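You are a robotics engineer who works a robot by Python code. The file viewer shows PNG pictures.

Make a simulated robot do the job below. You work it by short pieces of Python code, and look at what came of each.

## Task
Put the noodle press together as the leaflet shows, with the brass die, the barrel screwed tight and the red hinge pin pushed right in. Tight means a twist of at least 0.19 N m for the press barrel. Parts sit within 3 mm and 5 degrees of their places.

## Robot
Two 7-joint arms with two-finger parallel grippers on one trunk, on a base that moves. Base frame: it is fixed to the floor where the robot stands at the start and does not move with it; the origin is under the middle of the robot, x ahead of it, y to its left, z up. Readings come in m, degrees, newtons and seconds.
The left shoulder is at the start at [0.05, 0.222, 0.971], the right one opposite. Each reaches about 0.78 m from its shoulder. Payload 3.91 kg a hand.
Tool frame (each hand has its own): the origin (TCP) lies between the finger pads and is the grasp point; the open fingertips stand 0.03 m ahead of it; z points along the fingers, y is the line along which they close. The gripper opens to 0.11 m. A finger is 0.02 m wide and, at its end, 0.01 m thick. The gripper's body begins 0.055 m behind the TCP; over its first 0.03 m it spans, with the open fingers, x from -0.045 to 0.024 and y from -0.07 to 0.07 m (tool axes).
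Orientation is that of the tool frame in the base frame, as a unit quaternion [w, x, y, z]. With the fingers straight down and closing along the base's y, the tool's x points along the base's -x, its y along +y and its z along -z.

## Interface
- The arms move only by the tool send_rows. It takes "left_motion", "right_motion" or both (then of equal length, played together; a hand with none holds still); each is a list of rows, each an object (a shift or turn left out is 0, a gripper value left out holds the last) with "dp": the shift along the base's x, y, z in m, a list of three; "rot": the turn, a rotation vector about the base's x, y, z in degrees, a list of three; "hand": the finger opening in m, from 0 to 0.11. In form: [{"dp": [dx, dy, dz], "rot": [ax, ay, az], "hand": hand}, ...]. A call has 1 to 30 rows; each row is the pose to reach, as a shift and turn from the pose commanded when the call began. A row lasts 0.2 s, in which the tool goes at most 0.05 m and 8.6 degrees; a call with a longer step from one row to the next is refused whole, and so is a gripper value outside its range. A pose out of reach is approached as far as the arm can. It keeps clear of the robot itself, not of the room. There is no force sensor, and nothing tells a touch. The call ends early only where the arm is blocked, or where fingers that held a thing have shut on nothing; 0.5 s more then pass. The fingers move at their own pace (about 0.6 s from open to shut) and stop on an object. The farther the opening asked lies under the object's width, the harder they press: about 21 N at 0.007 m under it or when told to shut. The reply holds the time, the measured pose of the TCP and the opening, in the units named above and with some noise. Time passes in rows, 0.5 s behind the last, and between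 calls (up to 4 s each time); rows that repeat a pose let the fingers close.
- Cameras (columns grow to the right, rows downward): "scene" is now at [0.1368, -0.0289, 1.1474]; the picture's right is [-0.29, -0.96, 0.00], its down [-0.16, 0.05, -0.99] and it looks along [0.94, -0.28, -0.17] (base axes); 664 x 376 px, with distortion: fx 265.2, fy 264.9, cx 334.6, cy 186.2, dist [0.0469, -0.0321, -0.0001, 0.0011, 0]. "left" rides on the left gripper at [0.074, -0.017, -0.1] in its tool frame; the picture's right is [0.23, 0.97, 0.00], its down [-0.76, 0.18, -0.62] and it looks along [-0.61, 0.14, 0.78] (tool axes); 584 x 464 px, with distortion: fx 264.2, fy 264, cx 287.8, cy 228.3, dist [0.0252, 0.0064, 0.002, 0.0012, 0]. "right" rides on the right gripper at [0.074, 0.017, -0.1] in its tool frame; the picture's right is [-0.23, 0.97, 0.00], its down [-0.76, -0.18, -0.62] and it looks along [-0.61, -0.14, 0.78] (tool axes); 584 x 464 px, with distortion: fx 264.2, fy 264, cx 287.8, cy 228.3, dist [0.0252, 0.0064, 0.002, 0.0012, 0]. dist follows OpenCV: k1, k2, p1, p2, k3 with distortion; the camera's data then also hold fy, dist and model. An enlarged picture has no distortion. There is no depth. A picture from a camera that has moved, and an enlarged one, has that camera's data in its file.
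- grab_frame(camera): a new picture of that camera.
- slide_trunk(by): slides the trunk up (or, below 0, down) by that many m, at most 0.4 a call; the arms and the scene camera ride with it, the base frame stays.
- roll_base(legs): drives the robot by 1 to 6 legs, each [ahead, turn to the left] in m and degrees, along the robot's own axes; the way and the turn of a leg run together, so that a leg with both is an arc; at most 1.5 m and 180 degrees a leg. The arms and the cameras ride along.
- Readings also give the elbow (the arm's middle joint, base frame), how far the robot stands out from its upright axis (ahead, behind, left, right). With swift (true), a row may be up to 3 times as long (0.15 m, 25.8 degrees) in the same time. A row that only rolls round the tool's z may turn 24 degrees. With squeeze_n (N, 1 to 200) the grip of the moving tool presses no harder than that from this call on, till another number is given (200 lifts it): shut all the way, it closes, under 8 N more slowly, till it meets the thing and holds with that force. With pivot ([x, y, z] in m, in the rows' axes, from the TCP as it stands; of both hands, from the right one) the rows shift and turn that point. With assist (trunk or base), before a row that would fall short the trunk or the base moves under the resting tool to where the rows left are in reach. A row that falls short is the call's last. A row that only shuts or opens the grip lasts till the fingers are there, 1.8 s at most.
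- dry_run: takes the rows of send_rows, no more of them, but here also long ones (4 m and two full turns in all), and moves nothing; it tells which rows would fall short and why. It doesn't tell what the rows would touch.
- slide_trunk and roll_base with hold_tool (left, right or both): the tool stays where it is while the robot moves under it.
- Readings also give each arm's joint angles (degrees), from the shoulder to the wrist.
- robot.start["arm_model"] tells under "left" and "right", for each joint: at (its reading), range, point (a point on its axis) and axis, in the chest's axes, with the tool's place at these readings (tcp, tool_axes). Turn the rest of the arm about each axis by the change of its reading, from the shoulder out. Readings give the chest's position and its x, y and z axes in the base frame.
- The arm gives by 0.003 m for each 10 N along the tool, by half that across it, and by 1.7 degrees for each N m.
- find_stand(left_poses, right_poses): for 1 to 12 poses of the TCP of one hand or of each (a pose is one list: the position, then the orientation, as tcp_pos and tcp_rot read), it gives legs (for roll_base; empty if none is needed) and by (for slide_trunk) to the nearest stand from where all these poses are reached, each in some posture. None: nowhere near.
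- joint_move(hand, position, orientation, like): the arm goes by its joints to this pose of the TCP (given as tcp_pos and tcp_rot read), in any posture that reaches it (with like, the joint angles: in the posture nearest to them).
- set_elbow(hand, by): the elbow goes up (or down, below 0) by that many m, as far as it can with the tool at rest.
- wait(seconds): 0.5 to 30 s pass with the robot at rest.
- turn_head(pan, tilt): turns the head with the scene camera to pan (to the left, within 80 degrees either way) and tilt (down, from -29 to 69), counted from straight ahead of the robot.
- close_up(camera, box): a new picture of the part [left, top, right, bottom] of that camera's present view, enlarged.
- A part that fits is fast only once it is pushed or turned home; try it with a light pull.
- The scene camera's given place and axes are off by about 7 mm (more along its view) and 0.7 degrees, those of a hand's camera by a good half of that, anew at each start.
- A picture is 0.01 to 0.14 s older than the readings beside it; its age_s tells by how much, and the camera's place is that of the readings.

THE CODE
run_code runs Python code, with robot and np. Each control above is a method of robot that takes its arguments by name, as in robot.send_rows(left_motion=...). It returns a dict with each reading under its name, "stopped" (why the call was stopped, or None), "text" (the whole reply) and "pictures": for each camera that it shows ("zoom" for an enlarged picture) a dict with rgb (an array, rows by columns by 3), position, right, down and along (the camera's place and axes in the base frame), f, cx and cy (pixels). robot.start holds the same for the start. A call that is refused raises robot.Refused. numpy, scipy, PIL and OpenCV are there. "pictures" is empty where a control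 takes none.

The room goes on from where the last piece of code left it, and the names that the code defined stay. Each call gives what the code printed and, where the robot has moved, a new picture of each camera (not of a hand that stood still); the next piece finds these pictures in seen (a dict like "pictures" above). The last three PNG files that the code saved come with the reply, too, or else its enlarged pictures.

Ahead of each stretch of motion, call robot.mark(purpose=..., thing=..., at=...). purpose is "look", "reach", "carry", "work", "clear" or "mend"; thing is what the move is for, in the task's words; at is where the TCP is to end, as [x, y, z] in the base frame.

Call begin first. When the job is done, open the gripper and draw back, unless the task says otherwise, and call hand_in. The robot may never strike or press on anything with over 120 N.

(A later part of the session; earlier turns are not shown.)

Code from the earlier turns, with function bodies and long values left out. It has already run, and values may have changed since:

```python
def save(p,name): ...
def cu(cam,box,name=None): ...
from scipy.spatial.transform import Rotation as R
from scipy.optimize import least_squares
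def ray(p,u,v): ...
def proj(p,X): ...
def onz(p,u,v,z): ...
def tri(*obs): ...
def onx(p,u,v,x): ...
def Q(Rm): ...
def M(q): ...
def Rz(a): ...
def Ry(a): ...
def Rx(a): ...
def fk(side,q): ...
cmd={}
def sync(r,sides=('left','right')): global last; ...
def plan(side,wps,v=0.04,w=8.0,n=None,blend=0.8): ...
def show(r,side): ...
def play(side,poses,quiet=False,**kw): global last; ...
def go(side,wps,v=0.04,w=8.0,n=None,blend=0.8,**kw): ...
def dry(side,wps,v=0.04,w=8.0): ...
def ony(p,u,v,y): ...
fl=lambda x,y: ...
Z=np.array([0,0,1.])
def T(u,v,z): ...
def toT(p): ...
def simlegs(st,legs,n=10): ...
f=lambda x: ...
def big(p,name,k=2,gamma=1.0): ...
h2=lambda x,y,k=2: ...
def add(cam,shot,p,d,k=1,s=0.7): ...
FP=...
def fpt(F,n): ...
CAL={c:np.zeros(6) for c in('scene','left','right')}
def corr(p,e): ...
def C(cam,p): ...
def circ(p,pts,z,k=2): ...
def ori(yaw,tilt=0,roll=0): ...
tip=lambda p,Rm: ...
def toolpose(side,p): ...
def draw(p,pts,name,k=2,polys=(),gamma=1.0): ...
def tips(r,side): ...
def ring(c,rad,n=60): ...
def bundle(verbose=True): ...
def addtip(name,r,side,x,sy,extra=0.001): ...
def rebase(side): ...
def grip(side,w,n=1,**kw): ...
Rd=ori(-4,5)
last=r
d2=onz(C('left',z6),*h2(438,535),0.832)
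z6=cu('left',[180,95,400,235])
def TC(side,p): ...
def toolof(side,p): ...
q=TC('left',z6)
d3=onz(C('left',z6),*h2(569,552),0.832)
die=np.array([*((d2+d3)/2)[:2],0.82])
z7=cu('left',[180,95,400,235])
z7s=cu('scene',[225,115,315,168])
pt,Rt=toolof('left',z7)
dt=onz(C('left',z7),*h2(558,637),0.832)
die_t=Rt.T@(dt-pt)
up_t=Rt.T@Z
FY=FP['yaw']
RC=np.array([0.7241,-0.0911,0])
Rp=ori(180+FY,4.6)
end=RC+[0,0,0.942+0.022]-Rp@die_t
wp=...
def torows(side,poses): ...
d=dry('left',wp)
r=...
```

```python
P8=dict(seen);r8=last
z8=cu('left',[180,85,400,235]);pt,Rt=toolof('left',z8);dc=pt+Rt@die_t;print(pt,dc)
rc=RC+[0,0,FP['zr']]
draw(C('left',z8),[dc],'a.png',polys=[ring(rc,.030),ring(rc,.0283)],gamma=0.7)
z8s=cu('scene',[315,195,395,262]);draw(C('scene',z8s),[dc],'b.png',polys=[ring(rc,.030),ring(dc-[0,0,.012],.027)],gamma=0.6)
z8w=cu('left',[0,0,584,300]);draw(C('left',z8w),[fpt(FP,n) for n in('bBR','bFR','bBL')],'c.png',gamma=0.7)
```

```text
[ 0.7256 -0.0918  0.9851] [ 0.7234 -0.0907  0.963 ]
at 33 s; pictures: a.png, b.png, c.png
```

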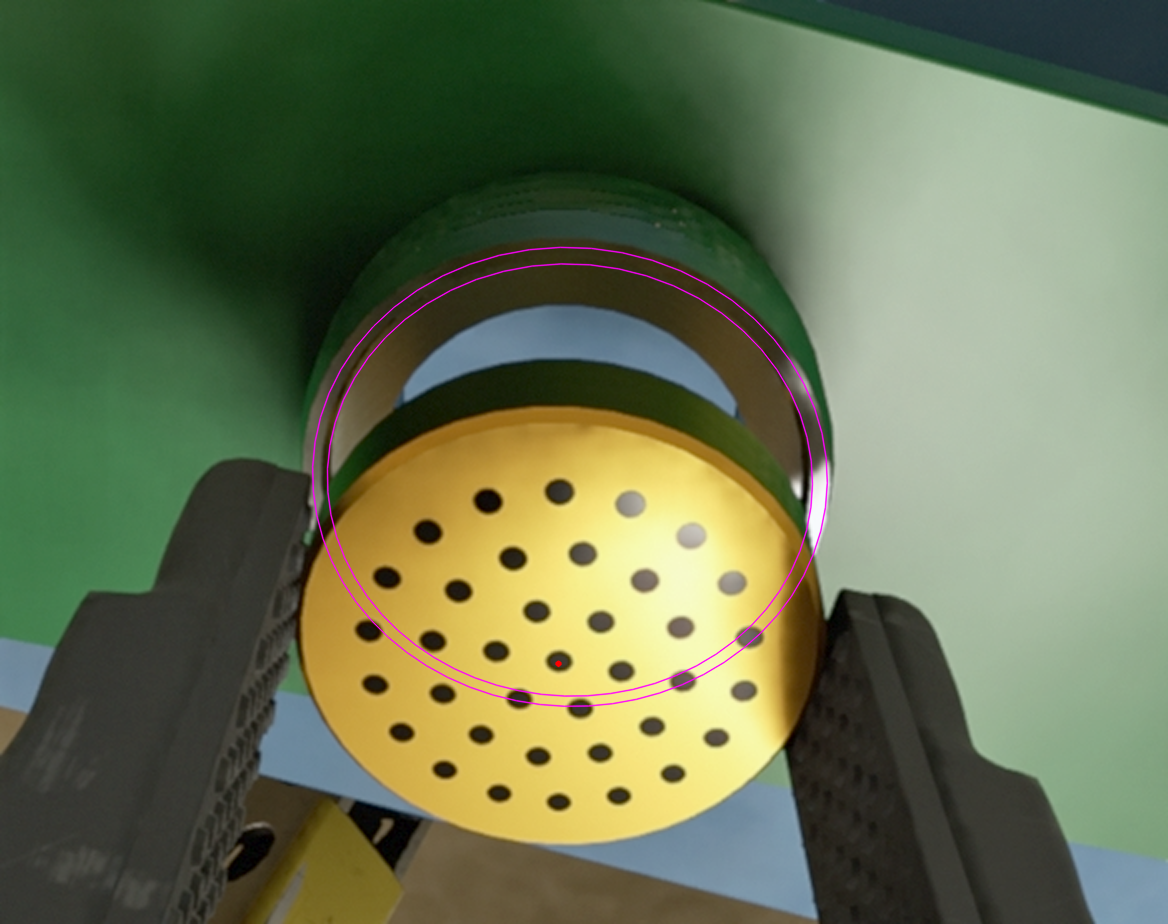

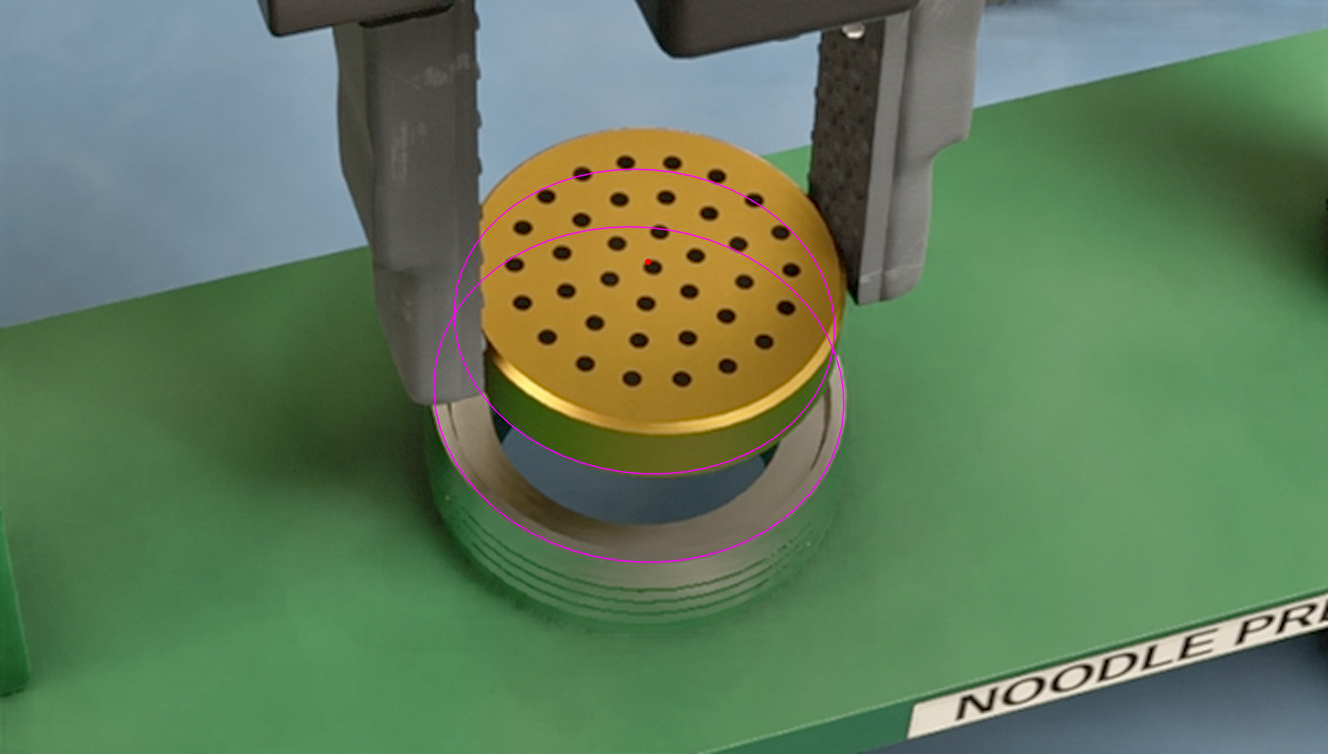

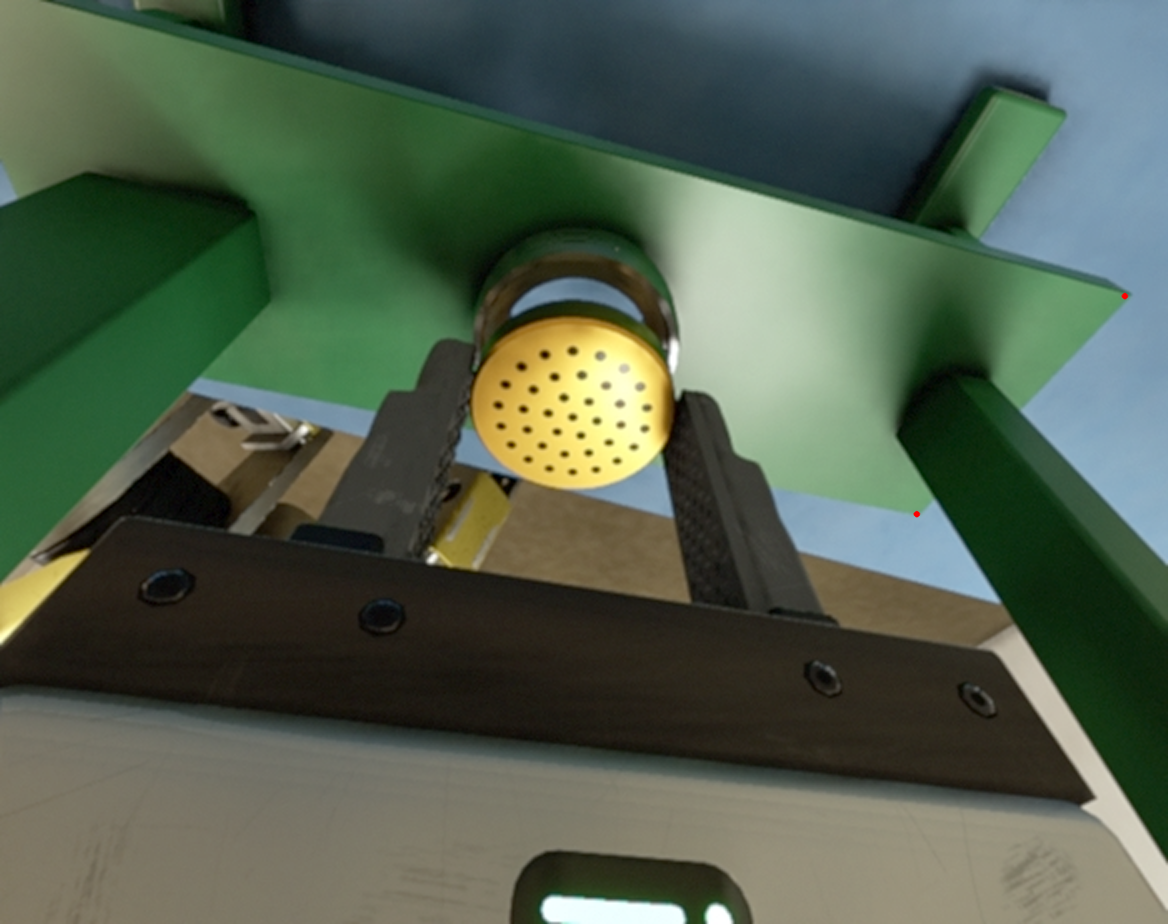

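```python
def settle(side):
    p=robot.grab_frame(camera=side)['pictures'][side];pt,Rt=toolof(side,p)
    e=pt-cmd[side][0];a=R.from_matrix(Rt@cmd[side][1].T).as_rotvec(degrees=True)
    print('  at rest',pt,'err mm',(e*1000).round(1),'deg',a.round(2));return pt,Rt
cmd['left'][0]=pt.copy()
t1=pt+[0.0015,-0.0001,-0.012];t2=pt+[0.0015,-0.0001,-0.0225]
r=go('left',[(t1,None,None,0.008),(t2,None,None,0.004)],blend=0.3)
pt,Rt=settle('left');dc=pt+Rt@die_t;print(dc)
z9=cu('left',[180,85,400,235]);draw(C('left',z9),[dc],'a.png',gamma=0.7)
z9s=cu('scene',[315,200,395,262]);draw(C('scene',z9s),[dc],'b.png',gamma=0.6)
```

```text
t 34.7 left [ 0.7272 -0.0926  0.9653] err mm [ 0.1 -0.7  2.7] deg [0.03 0.21 0.26] grip 0.0533 q [ 115.9   48.6 -123.9  123.8  -78.7   67.1  118.6] elbow [0.8719 0.148  1.2518] chest z 1.1725 
  at rest [ 0.7276 -0.0932  0.9648] err mm [ 0.5 -1.3  2.1] deg [0.03 0.08 0.31]
[ 0.7254 -0.0922  0.9426]
at 35 s; pictures: scene, left, a.png, b.png
```

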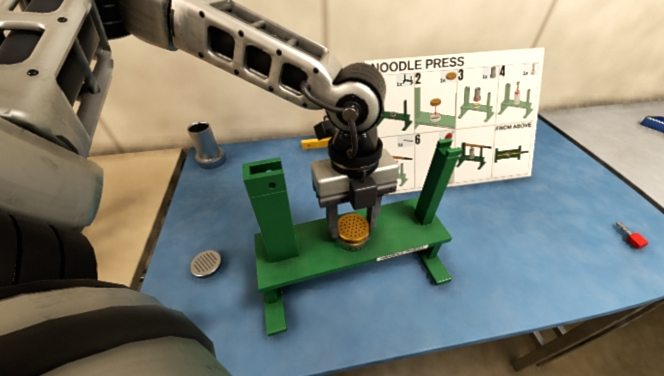

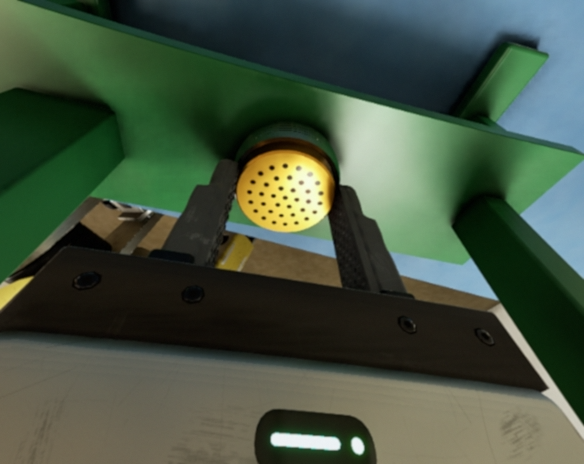

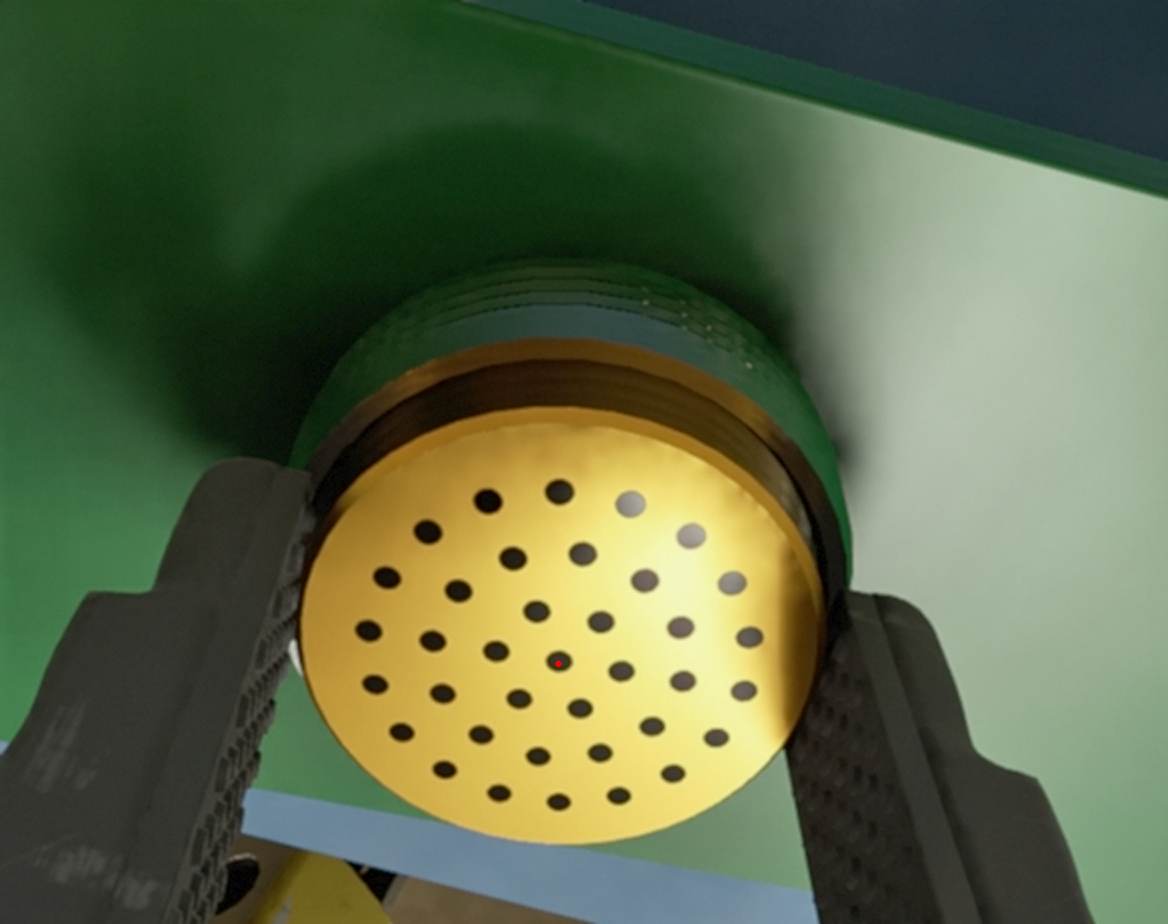

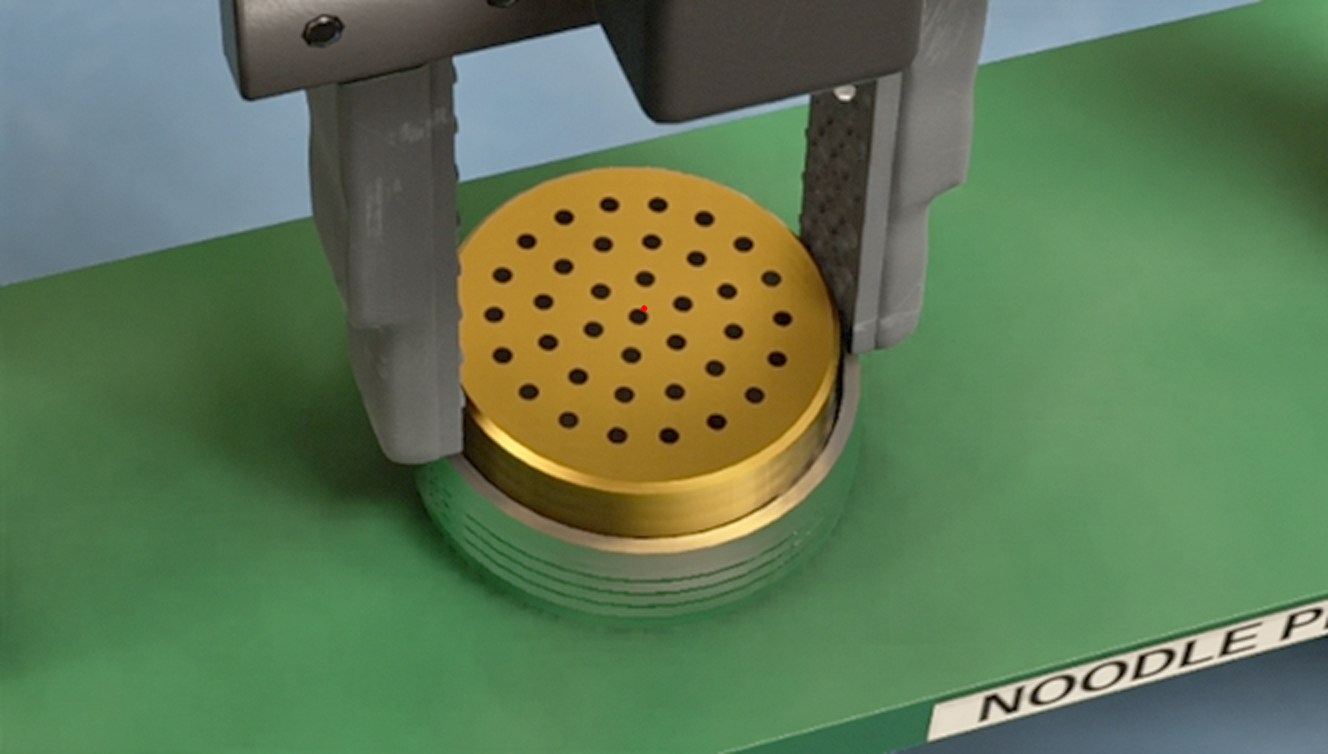

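```python
robot.mark(purpose='clear',thing='brass die',at=[0.735,-0.092,1.02])
r=grip('left',0.072)
bar=np.array([1.1432,0.1582,0.928]);Rb=ori(326)
p=cmd['left'][0]
wp=[(p+[0.004,0,0.05],None,0.075,0.03),([0.82,-0.085,1.10],ori(185,4),0.08),([1.03,0.09,1.10],ori(300,2),0.09),(bar+[-0.015,-0.003,0.09],Rb,0.09),(bar+[0,0,0.045],Rb,0.09,0.025)]
d=dry('left',wp+[(bar+[0,0,0.002],Rb,None)]);print(len(plan('left',wp,w=8.3,v=0.045)))
if 'every row' in d['text']:
    robot.mark(purpose='reach',thing='press barrel',at=[float(x) for x in bar+[0,0,0.002]])
    r=go('left',wp,blend=1.2,w=8.3,v=0.045)
    settle('left')
```

```text
t 35.2 left [ 0.727  -0.0916  0.9633] err mm [-0.1  0.3  0.7] deg [0.03 0.1  0.26] grip 0.0725 q [ 115.8   48.6 -124.1  123.9  -78.9   66.9  118.7] elbow [0.8719 0.148  1.2518] chest z 1.1724 
left hand would fall short: row 21, 22, 23 (row 21: joint 3, 7 at its end (1 is at the shoulder); short by 0.034 m and 8.0 degrees; another posture of the arm reaches the last pose; with assist the robot looks for a place from which the rows are in reach)
25
at 35 s; pictures: scene, left
```

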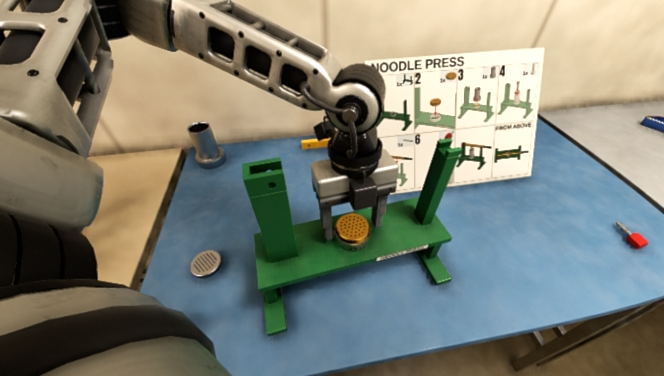

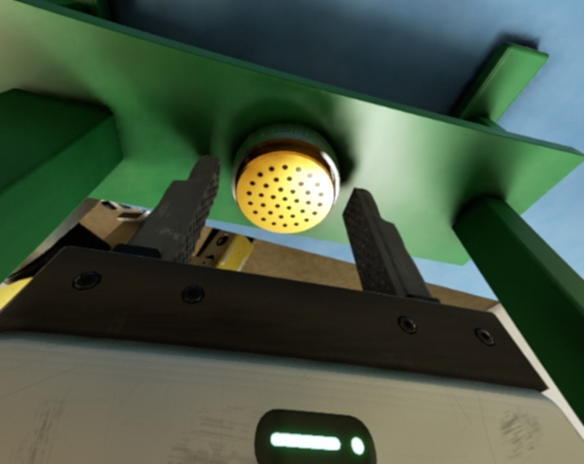

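```python
def chest(r=None):
    r=r or last;return np.array(r['chest position']),np.array(r['chest axes']).T
def ik(side,p,Rm,q0,swivel=25,ch=None):
    c,A=ch or chest();pl=A.T@(np.array(p)-c);Rl=A.T@Rm;s=1 if side=='left' else -1
    def f(q):
        t,Rt,pts=fk(side,q);sh,el,wr=pts[1],pts[3],pts[5];n=(wr-sh)/np.linalg.norm(wr-sh)
        o=np.cross(Z,n)*s;o/=np.linalg.norm(o);up=np.cross(n,o)*s;sw=np.degrees(np.arctan2((el-sh)@up,(el-sh)@o))
        return np.r_[(t-pl)*1000,R.from_matrix(Rt@Rl.T).as_rotvec(degrees=True)*3,(sw-swivel)*0.3]
    so=least_squares(f,np.array(q0,float));pts=fk(side,so.x)[2]@A.T+c
    return so.x,round(float(np.abs(so.fun[:6]).max()),1),pts
q0=[90,52,-116,40,-70,80,160]
for zz in (0.09,0.045,0.002):
  for sw in (15,30,50):
    q,e,pts=ik('left',bar+[0,0,zz],ori(326),q0,sw);print(zz,sw,q.round(0),e,pts[3])
for y in (320,314,308):
    Rb=ori(y)
    wp=[(p+[0.004,0,0.05],None,0.075,0.03),([0.82,-0.085,1.10],ori(185,4),0.08),([1.03,0.09,1.10],ori(y-45,2),0.09),(bar+[-0.015,-0.003,0.09],ori(y-10),0.09),(bar+[0,0,0.045],Rb,0.09,0.025)]
    print(y);d=dry('left',wp+[(bar+[0,0,0.002],Rb,None)])
z10=cu('scene',[315,200,395,262]);big(z10,'a.png',gamma=0.6)
```

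```text
0.09 15 [ 118.   71. -129.   44.  -75.   88.  169.] 0.0 [0.8712 0.2549 1.2141]
0.09 30 [ 128.   67. -152.   44.  -61.   82.  167.] 0.0 [0.8695 0.2458 1.2361]
0.09 50 [ 132.   59. -175.   44.  -41.   77.  162.] 0.0 [0.8673 0.2255 1.2603]
0.045 15 [ 106.   72. -119.   45.  -76.   83.  170.] 0.0 [0.8732 0.2564 1.1916]
0.045 30 [ 118.   69. -145.   45.  -62.   78.  168.] 0.0 [0.8733 0.2471 1.214 ]
0.045 50 [ 125.   62. -170.   45.  -43.   72.  163.] 0.0 [0.873  0.2264 1.2387]
0.002 15 [  91.   72. -107.   43.  -78.   79.  169.] 0.0 [0.8748 0.2528 1.1687]
0.002 30 [ 105.   70. -134.   43.  -64.   74.  167.] 0.0 [0.8765 0.2438 1.1901]
0.002 50 [ 115.   63. -162.   43.  -44.   68.  163.] 0.0 [0.8781 0.2239 1.2138]
320
every row is in reach
314
every row is in reach
308
every row is in reach
at 35 s; pictures: scene, a.png
```

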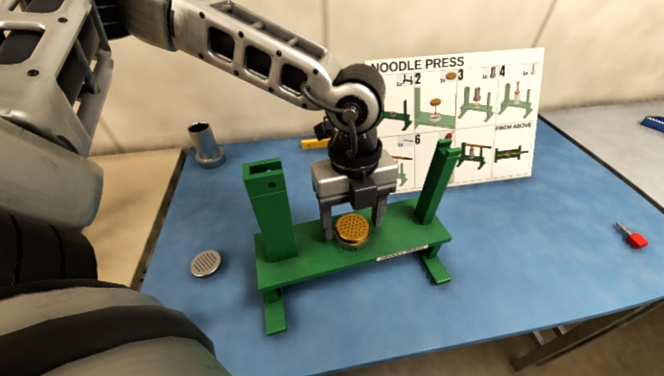

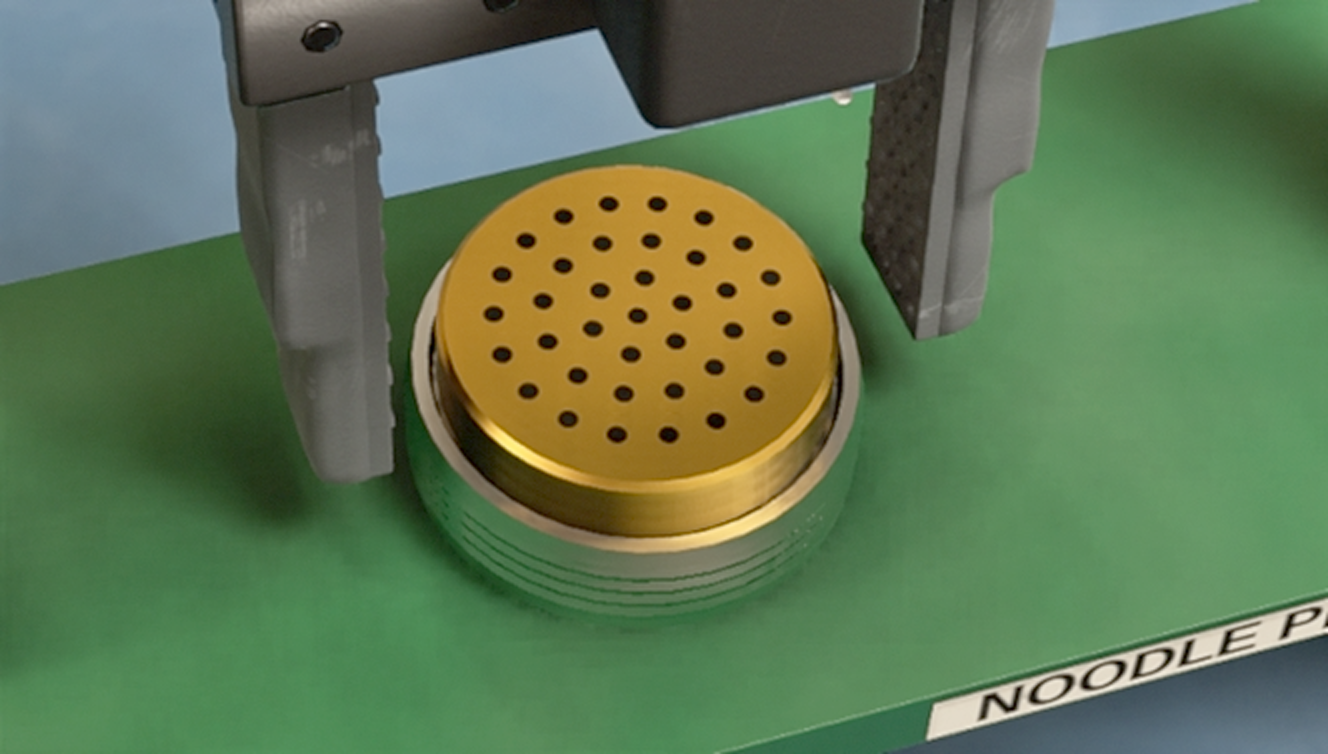

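```python
y=318;Rb=ori(y)
wp=[(p+[0.004,0,0.05],None,0.075,0.03),([0.82,-0.085,1.10],ori(185,4),0.08),([1.03,0.09,1.10],ori(y-45,2),0.09),(bar+[-0.015,-0.003,0.09],ori(y-10),0.09),(bar+[0,0,0.045],Rb,0.09,0.025)]
robot.mark(purpose='reach',thing='press barrel',at=[float(x) for x in bar+[0,0,0.002]])
r=go('left',wp,blend=1.2,w=8.3,v=0.045)
pt,Rt=settle('left')
z11=cu('left',[160,80,420,280]);draw(C('left',z11),[],'a.png',polys=[ring(bar,.027)],gamma=0.7)
z11s=cu('scene',[160,85,260,175]);draw(C('scene',z11s),[],'b.png',polys=[ring(bar,.027)],gamma=0.7)
```

```text
t 40.2 left [1.1439 0.1561 0.974 ] err mm [ 0.7 -2.1  1. ] deg [-0.07  0.15  0.27] grip 0.0904 q [ 106.8   71.6 -121.8   43.5  -74.6   83.1  161.2] elbow [0.8734 0.2531 1.1931] chest z 1.1705 
  at rest [1.1453 0.1585 0.9735] err mm [2.1 0.3 0.5] deg [-0.22  0.17  0.3 ]
at 40 s; pictures: scene, left, a.png, b.png
```

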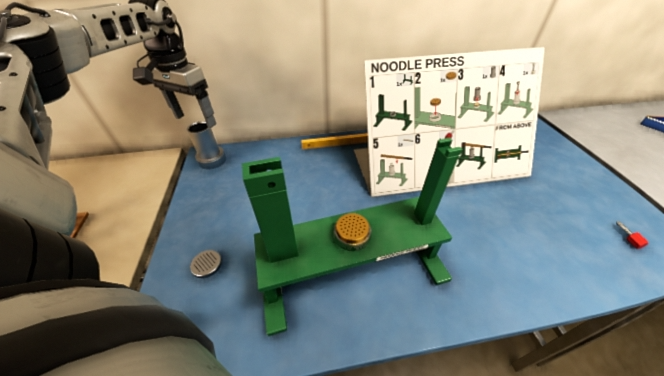

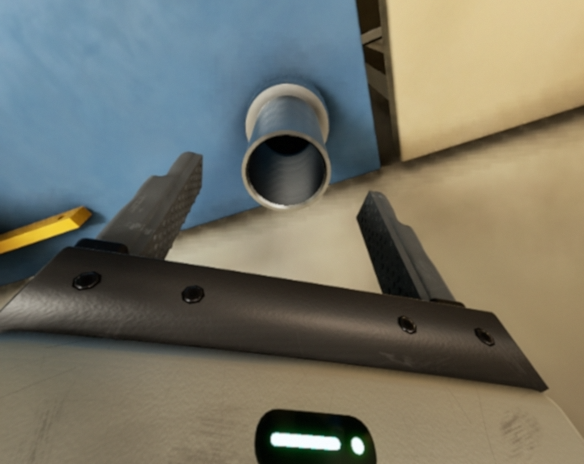

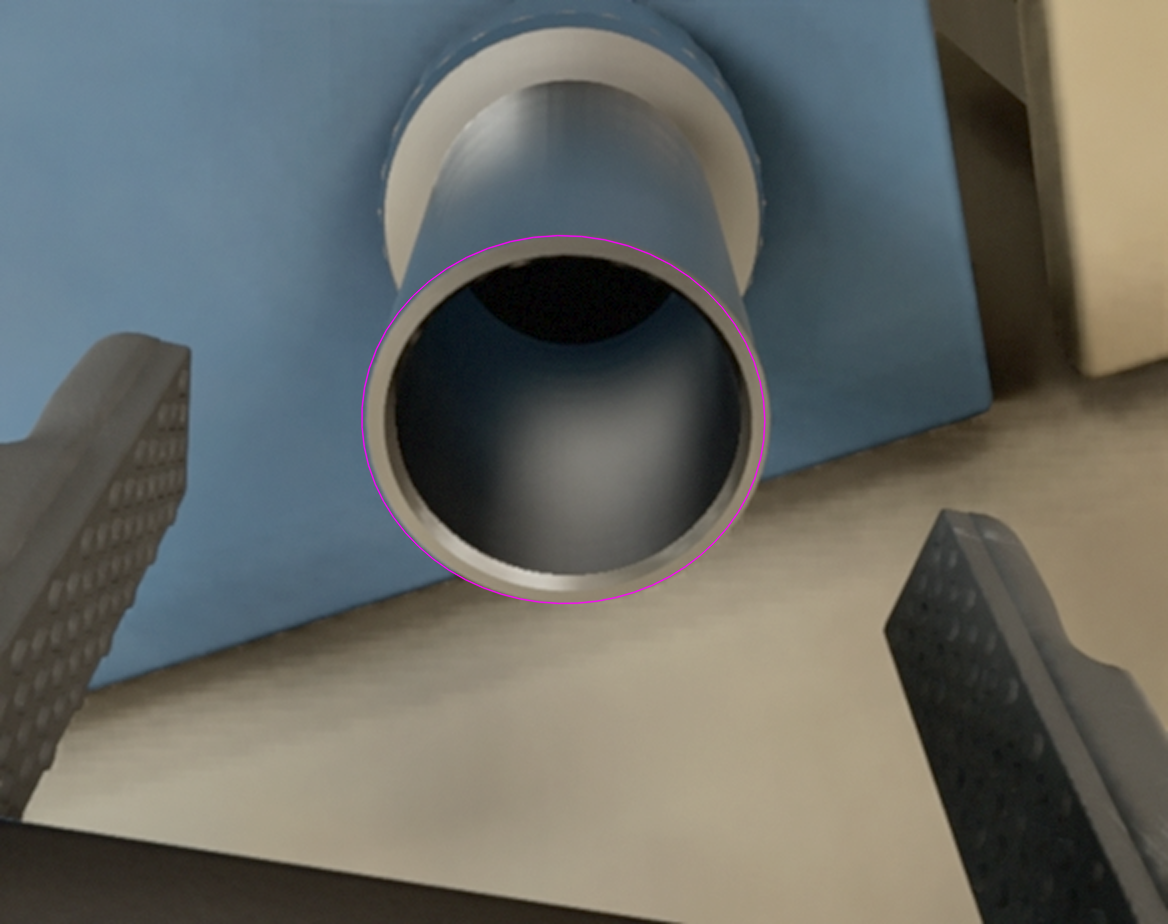

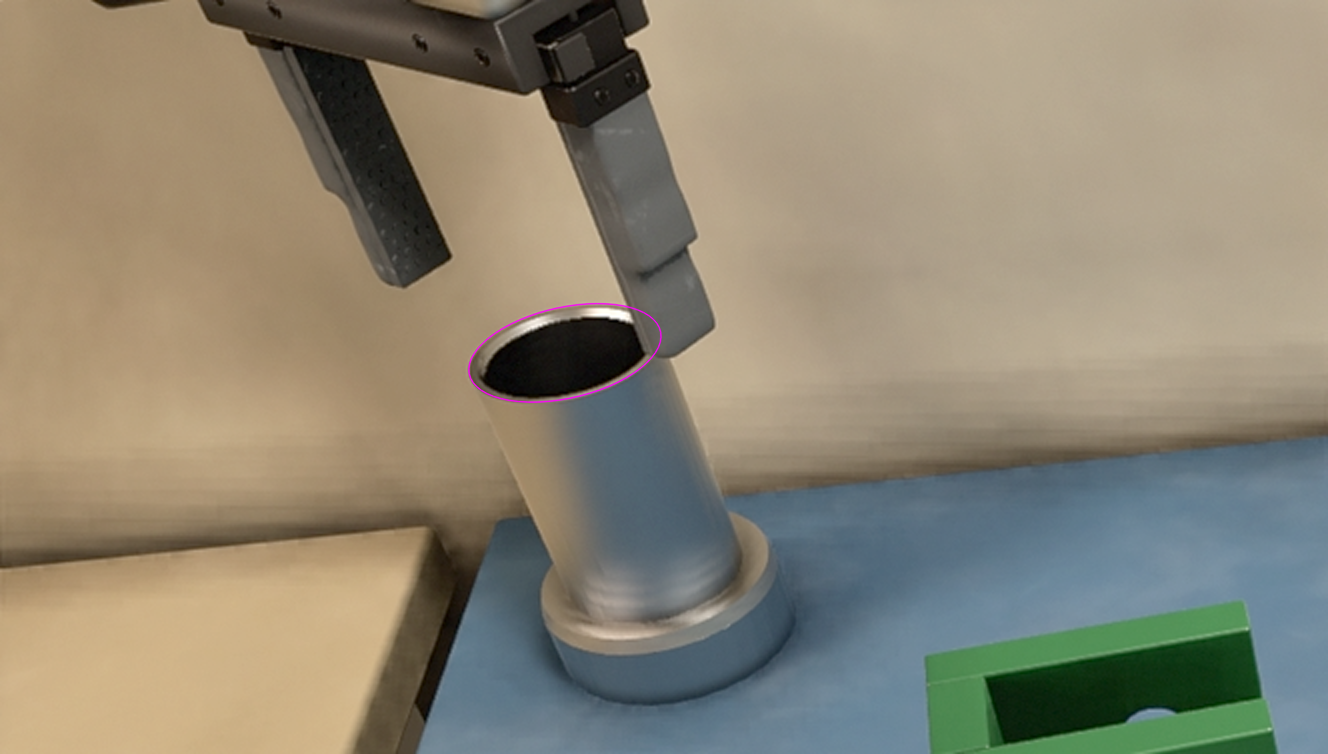

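```python
c,_=circ(C('left',z11),[(366,415),(567,236),(770,415),(567,603)],0.9277);print(c)
bar=np.array([c[0],c[1],0.9277])
cmd['left'][0]=pt.copy();cmd['left'][1]=Rt
r=go('left',[(bar+[0,0,0.002],Rb,0.08)],v=0.016)
pt,Rt=settle('left')
z11=cu('left',[160,80,420,280]);draw(C('left',z11),[],'a.png',polys=[ring(bar,.027)],gamma=0.7)
print('offset in tool',Rt.T@(bar-pt))
```

```text
[1.1437 0.1587 0.0271]
t 41.3 left [1.1415 0.1574 0.9328] err mm [-2.2 -1.3  3.1] deg [ 0.09 -0.4  -0.09] grip 0.0805 q [ 100.1   71.6 -121.8   44.3  -72.    77.   161.4] elbow [0.8722 0.252  1.1793] chest z 1.1705 
  at rest [1.1421 0.1571 0.9327] err mm [-1.6 -1.6  3. ] deg [ 0.3  -0.23  0.07]
offset in tool [-0.0001  0.0023  0.005 ]
at 41 s; pictures: scene, left, a.png
```

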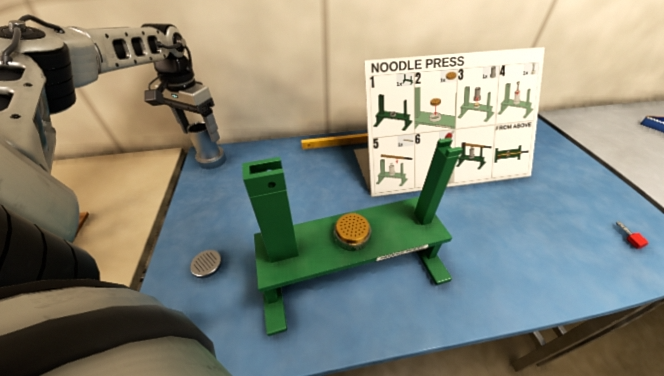

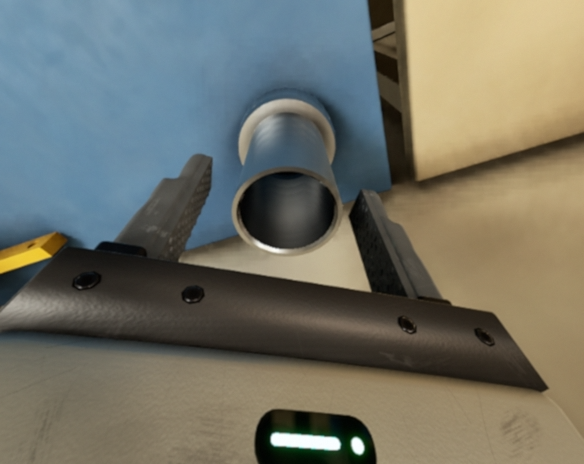

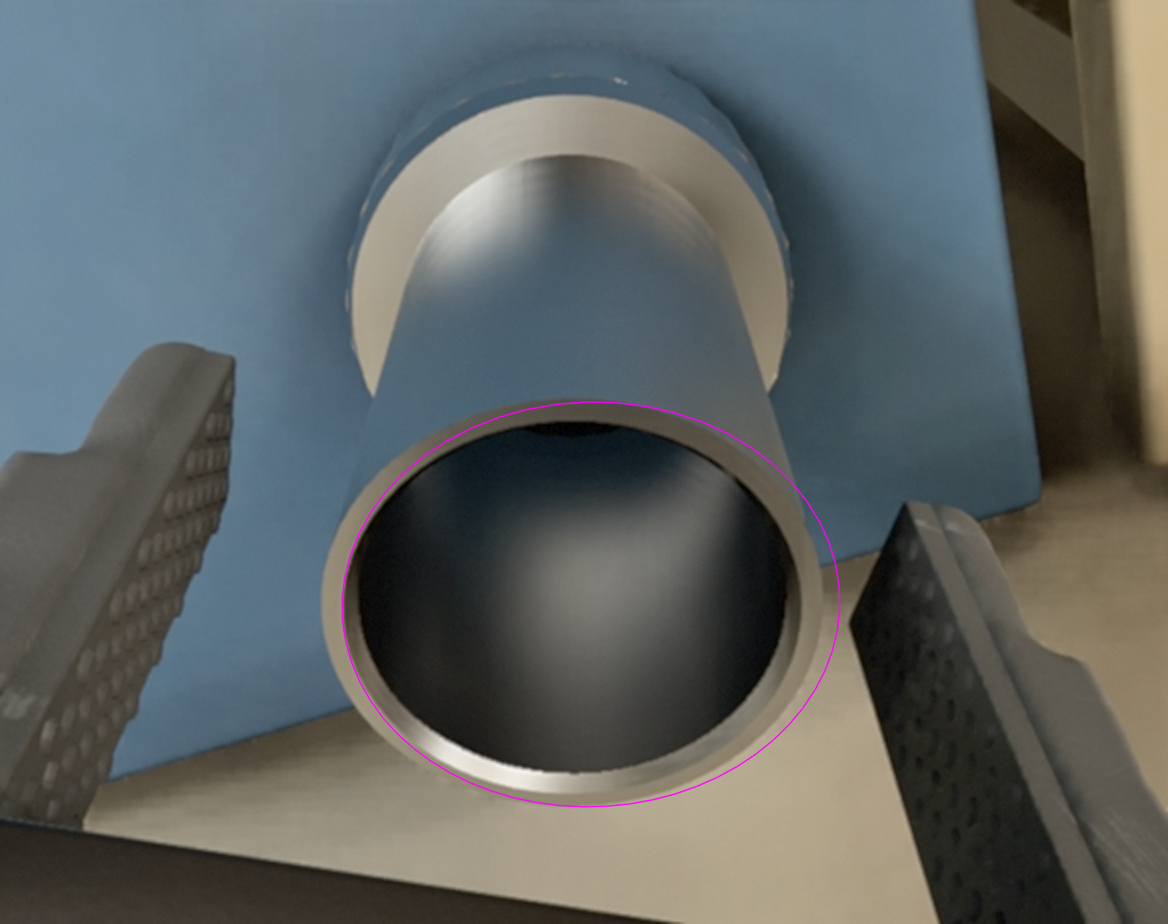

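```python
def fitcirc(q,pts,rad,c0,n=Z,k=2):
    rs=[ray(q,*h2(x,y,k)) for x,y in pts]
    def f(c): return [np.linalg.norm(o+d*((c-o)@n)/(d@n)-c)-rad for o,d in rs]
    s=least_squares(f,np.array(c0,float),x_scale=1e-3,xtol=1e-12,ftol=1e-12,gtol=1e-14);return s.x,np.abs(s.fun).max()
print(fitcirc(TC('left',z11),[(321,605),(570,398),(824,605),(572,803)],0.027,[0,0,0.003]))
r=grip('left',0.04)
z12=cu('left',[160,80,420,280]);big(z12,'a.png',gamma=0.7)
p=cmd['left'][0]
end=RC+[0,0,0.942+0.012+0.111];Rs=ori(222)
wp=[(p+[-0.015,-0.005,0.06],ori(314),None,0.025),([0.95,0.03,1.09],ori(275),None),([0.80,-0.085,1.11],ori(235),None),(end+[0,0,0.025],Rs,None,0.03),(end,Rs,None,0.015)]
d=dry('left',wp+[(end-[0,0,0.04],Rs,None)])
```

```text
(array([0.    , 0.0002, 0.0048]), np.float64(0.000199717775675793))
t 42.1 left [1.1418 0.1578 0.9329] err mm [-1.9 -0.9  3.2] deg [ 0.09 -0.4  -0.09] grip 0.0535 q [ 100.1   71.6 -121.7   44.2  -71.9   77.   161.3] elbow [0.8722 0.252  1.1793] chest z 1.1705 
every row is in reach
at 42 s; pictures: scene, left, a.png
```

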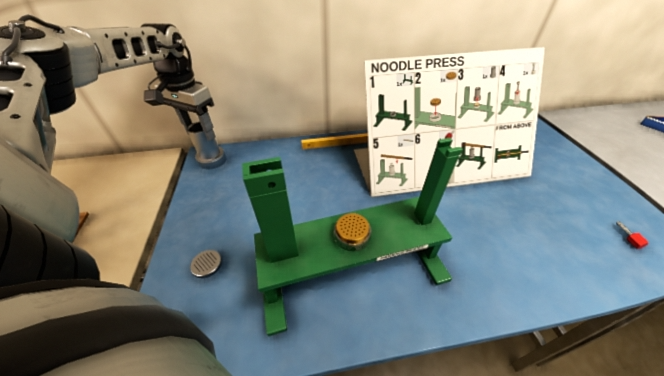

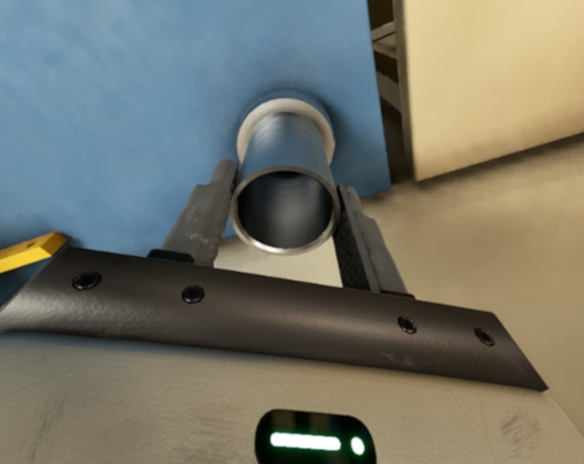

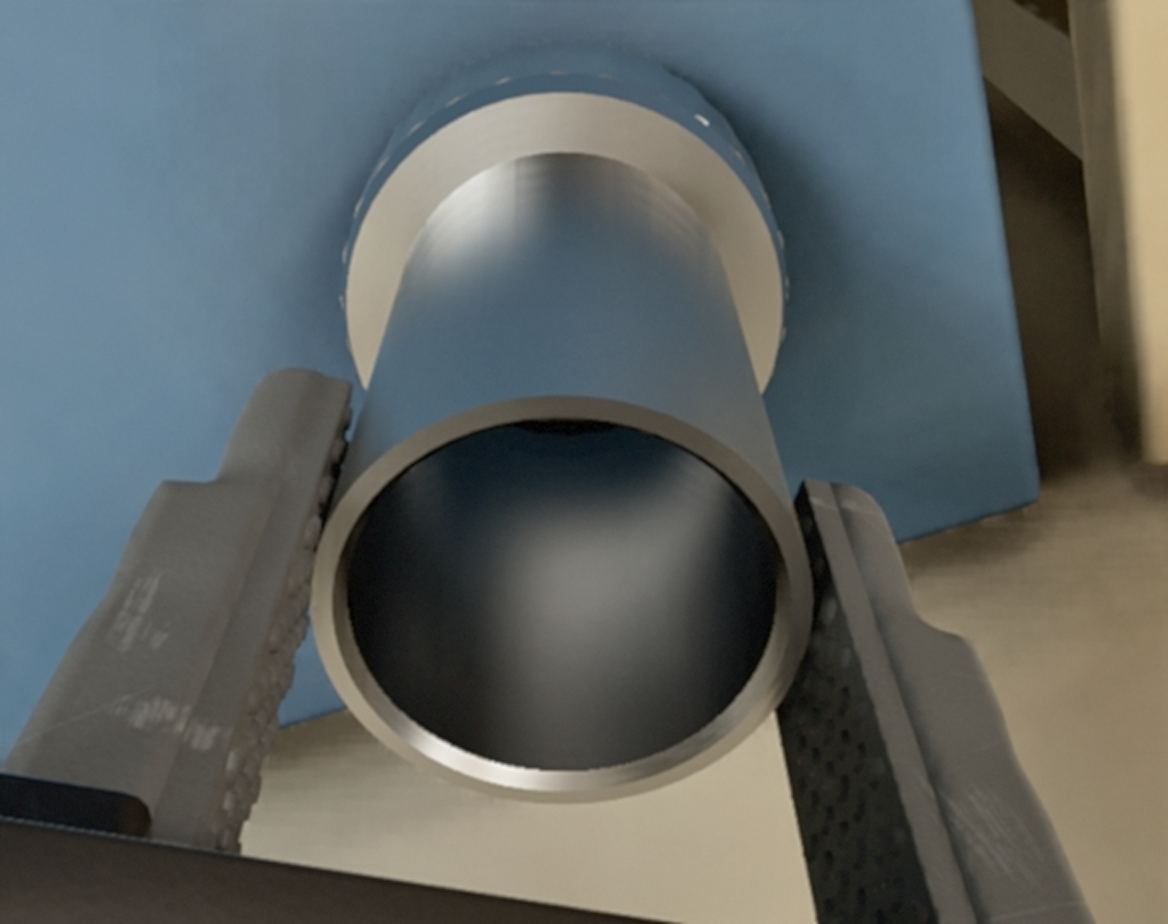

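```python
robot.mark(purpose='carry',thing='press barrel',at=[0.724,-0.091,1.036])
r=go('left',wp,blend=1.2,v=0.04)
pt,Rt=settle('left')
z13=cu('left',[160,80,420,280]);big(z13,'c.png',gamma=0.7)
bb=pt+Rt@np.array([0,-0.0009,0.1125]);print(bb)
z13a=cu('left',[215,55,360,170]);draw(C('left',z13a),[],'a.png',polys=[ring(rc,.030),ring(bb,.036)],gamma=0.6)
z13s=cu('scene',[305,180,405,262]);draw(C('scene',z13s),[],'b.png',polys=[ring(rc,.030),ring(bb,.036)],gamma=0.6)
```

```text
t 46.4 left [ 0.7237 -0.0916  1.0668] err mm [-0.4 -0.5  1.8] deg [-0.21 -0.08 -0.06] grip 0.0535 q [ 120.3   50.3 -106.3  123.9  -70.3   85.7  165.8] elbow [0.8688 0.1594 1.2686] chest z 1.1708 
  at rest [ 0.723  -0.0912  1.0667] err mm [-1.1 -0.1  1.7] deg [-0.24 -0.01 -0.02]
[ 0.7224 -0.091   0.9542]
at 46 s; pictures: scene, left, c.png, a.png, b.png
```

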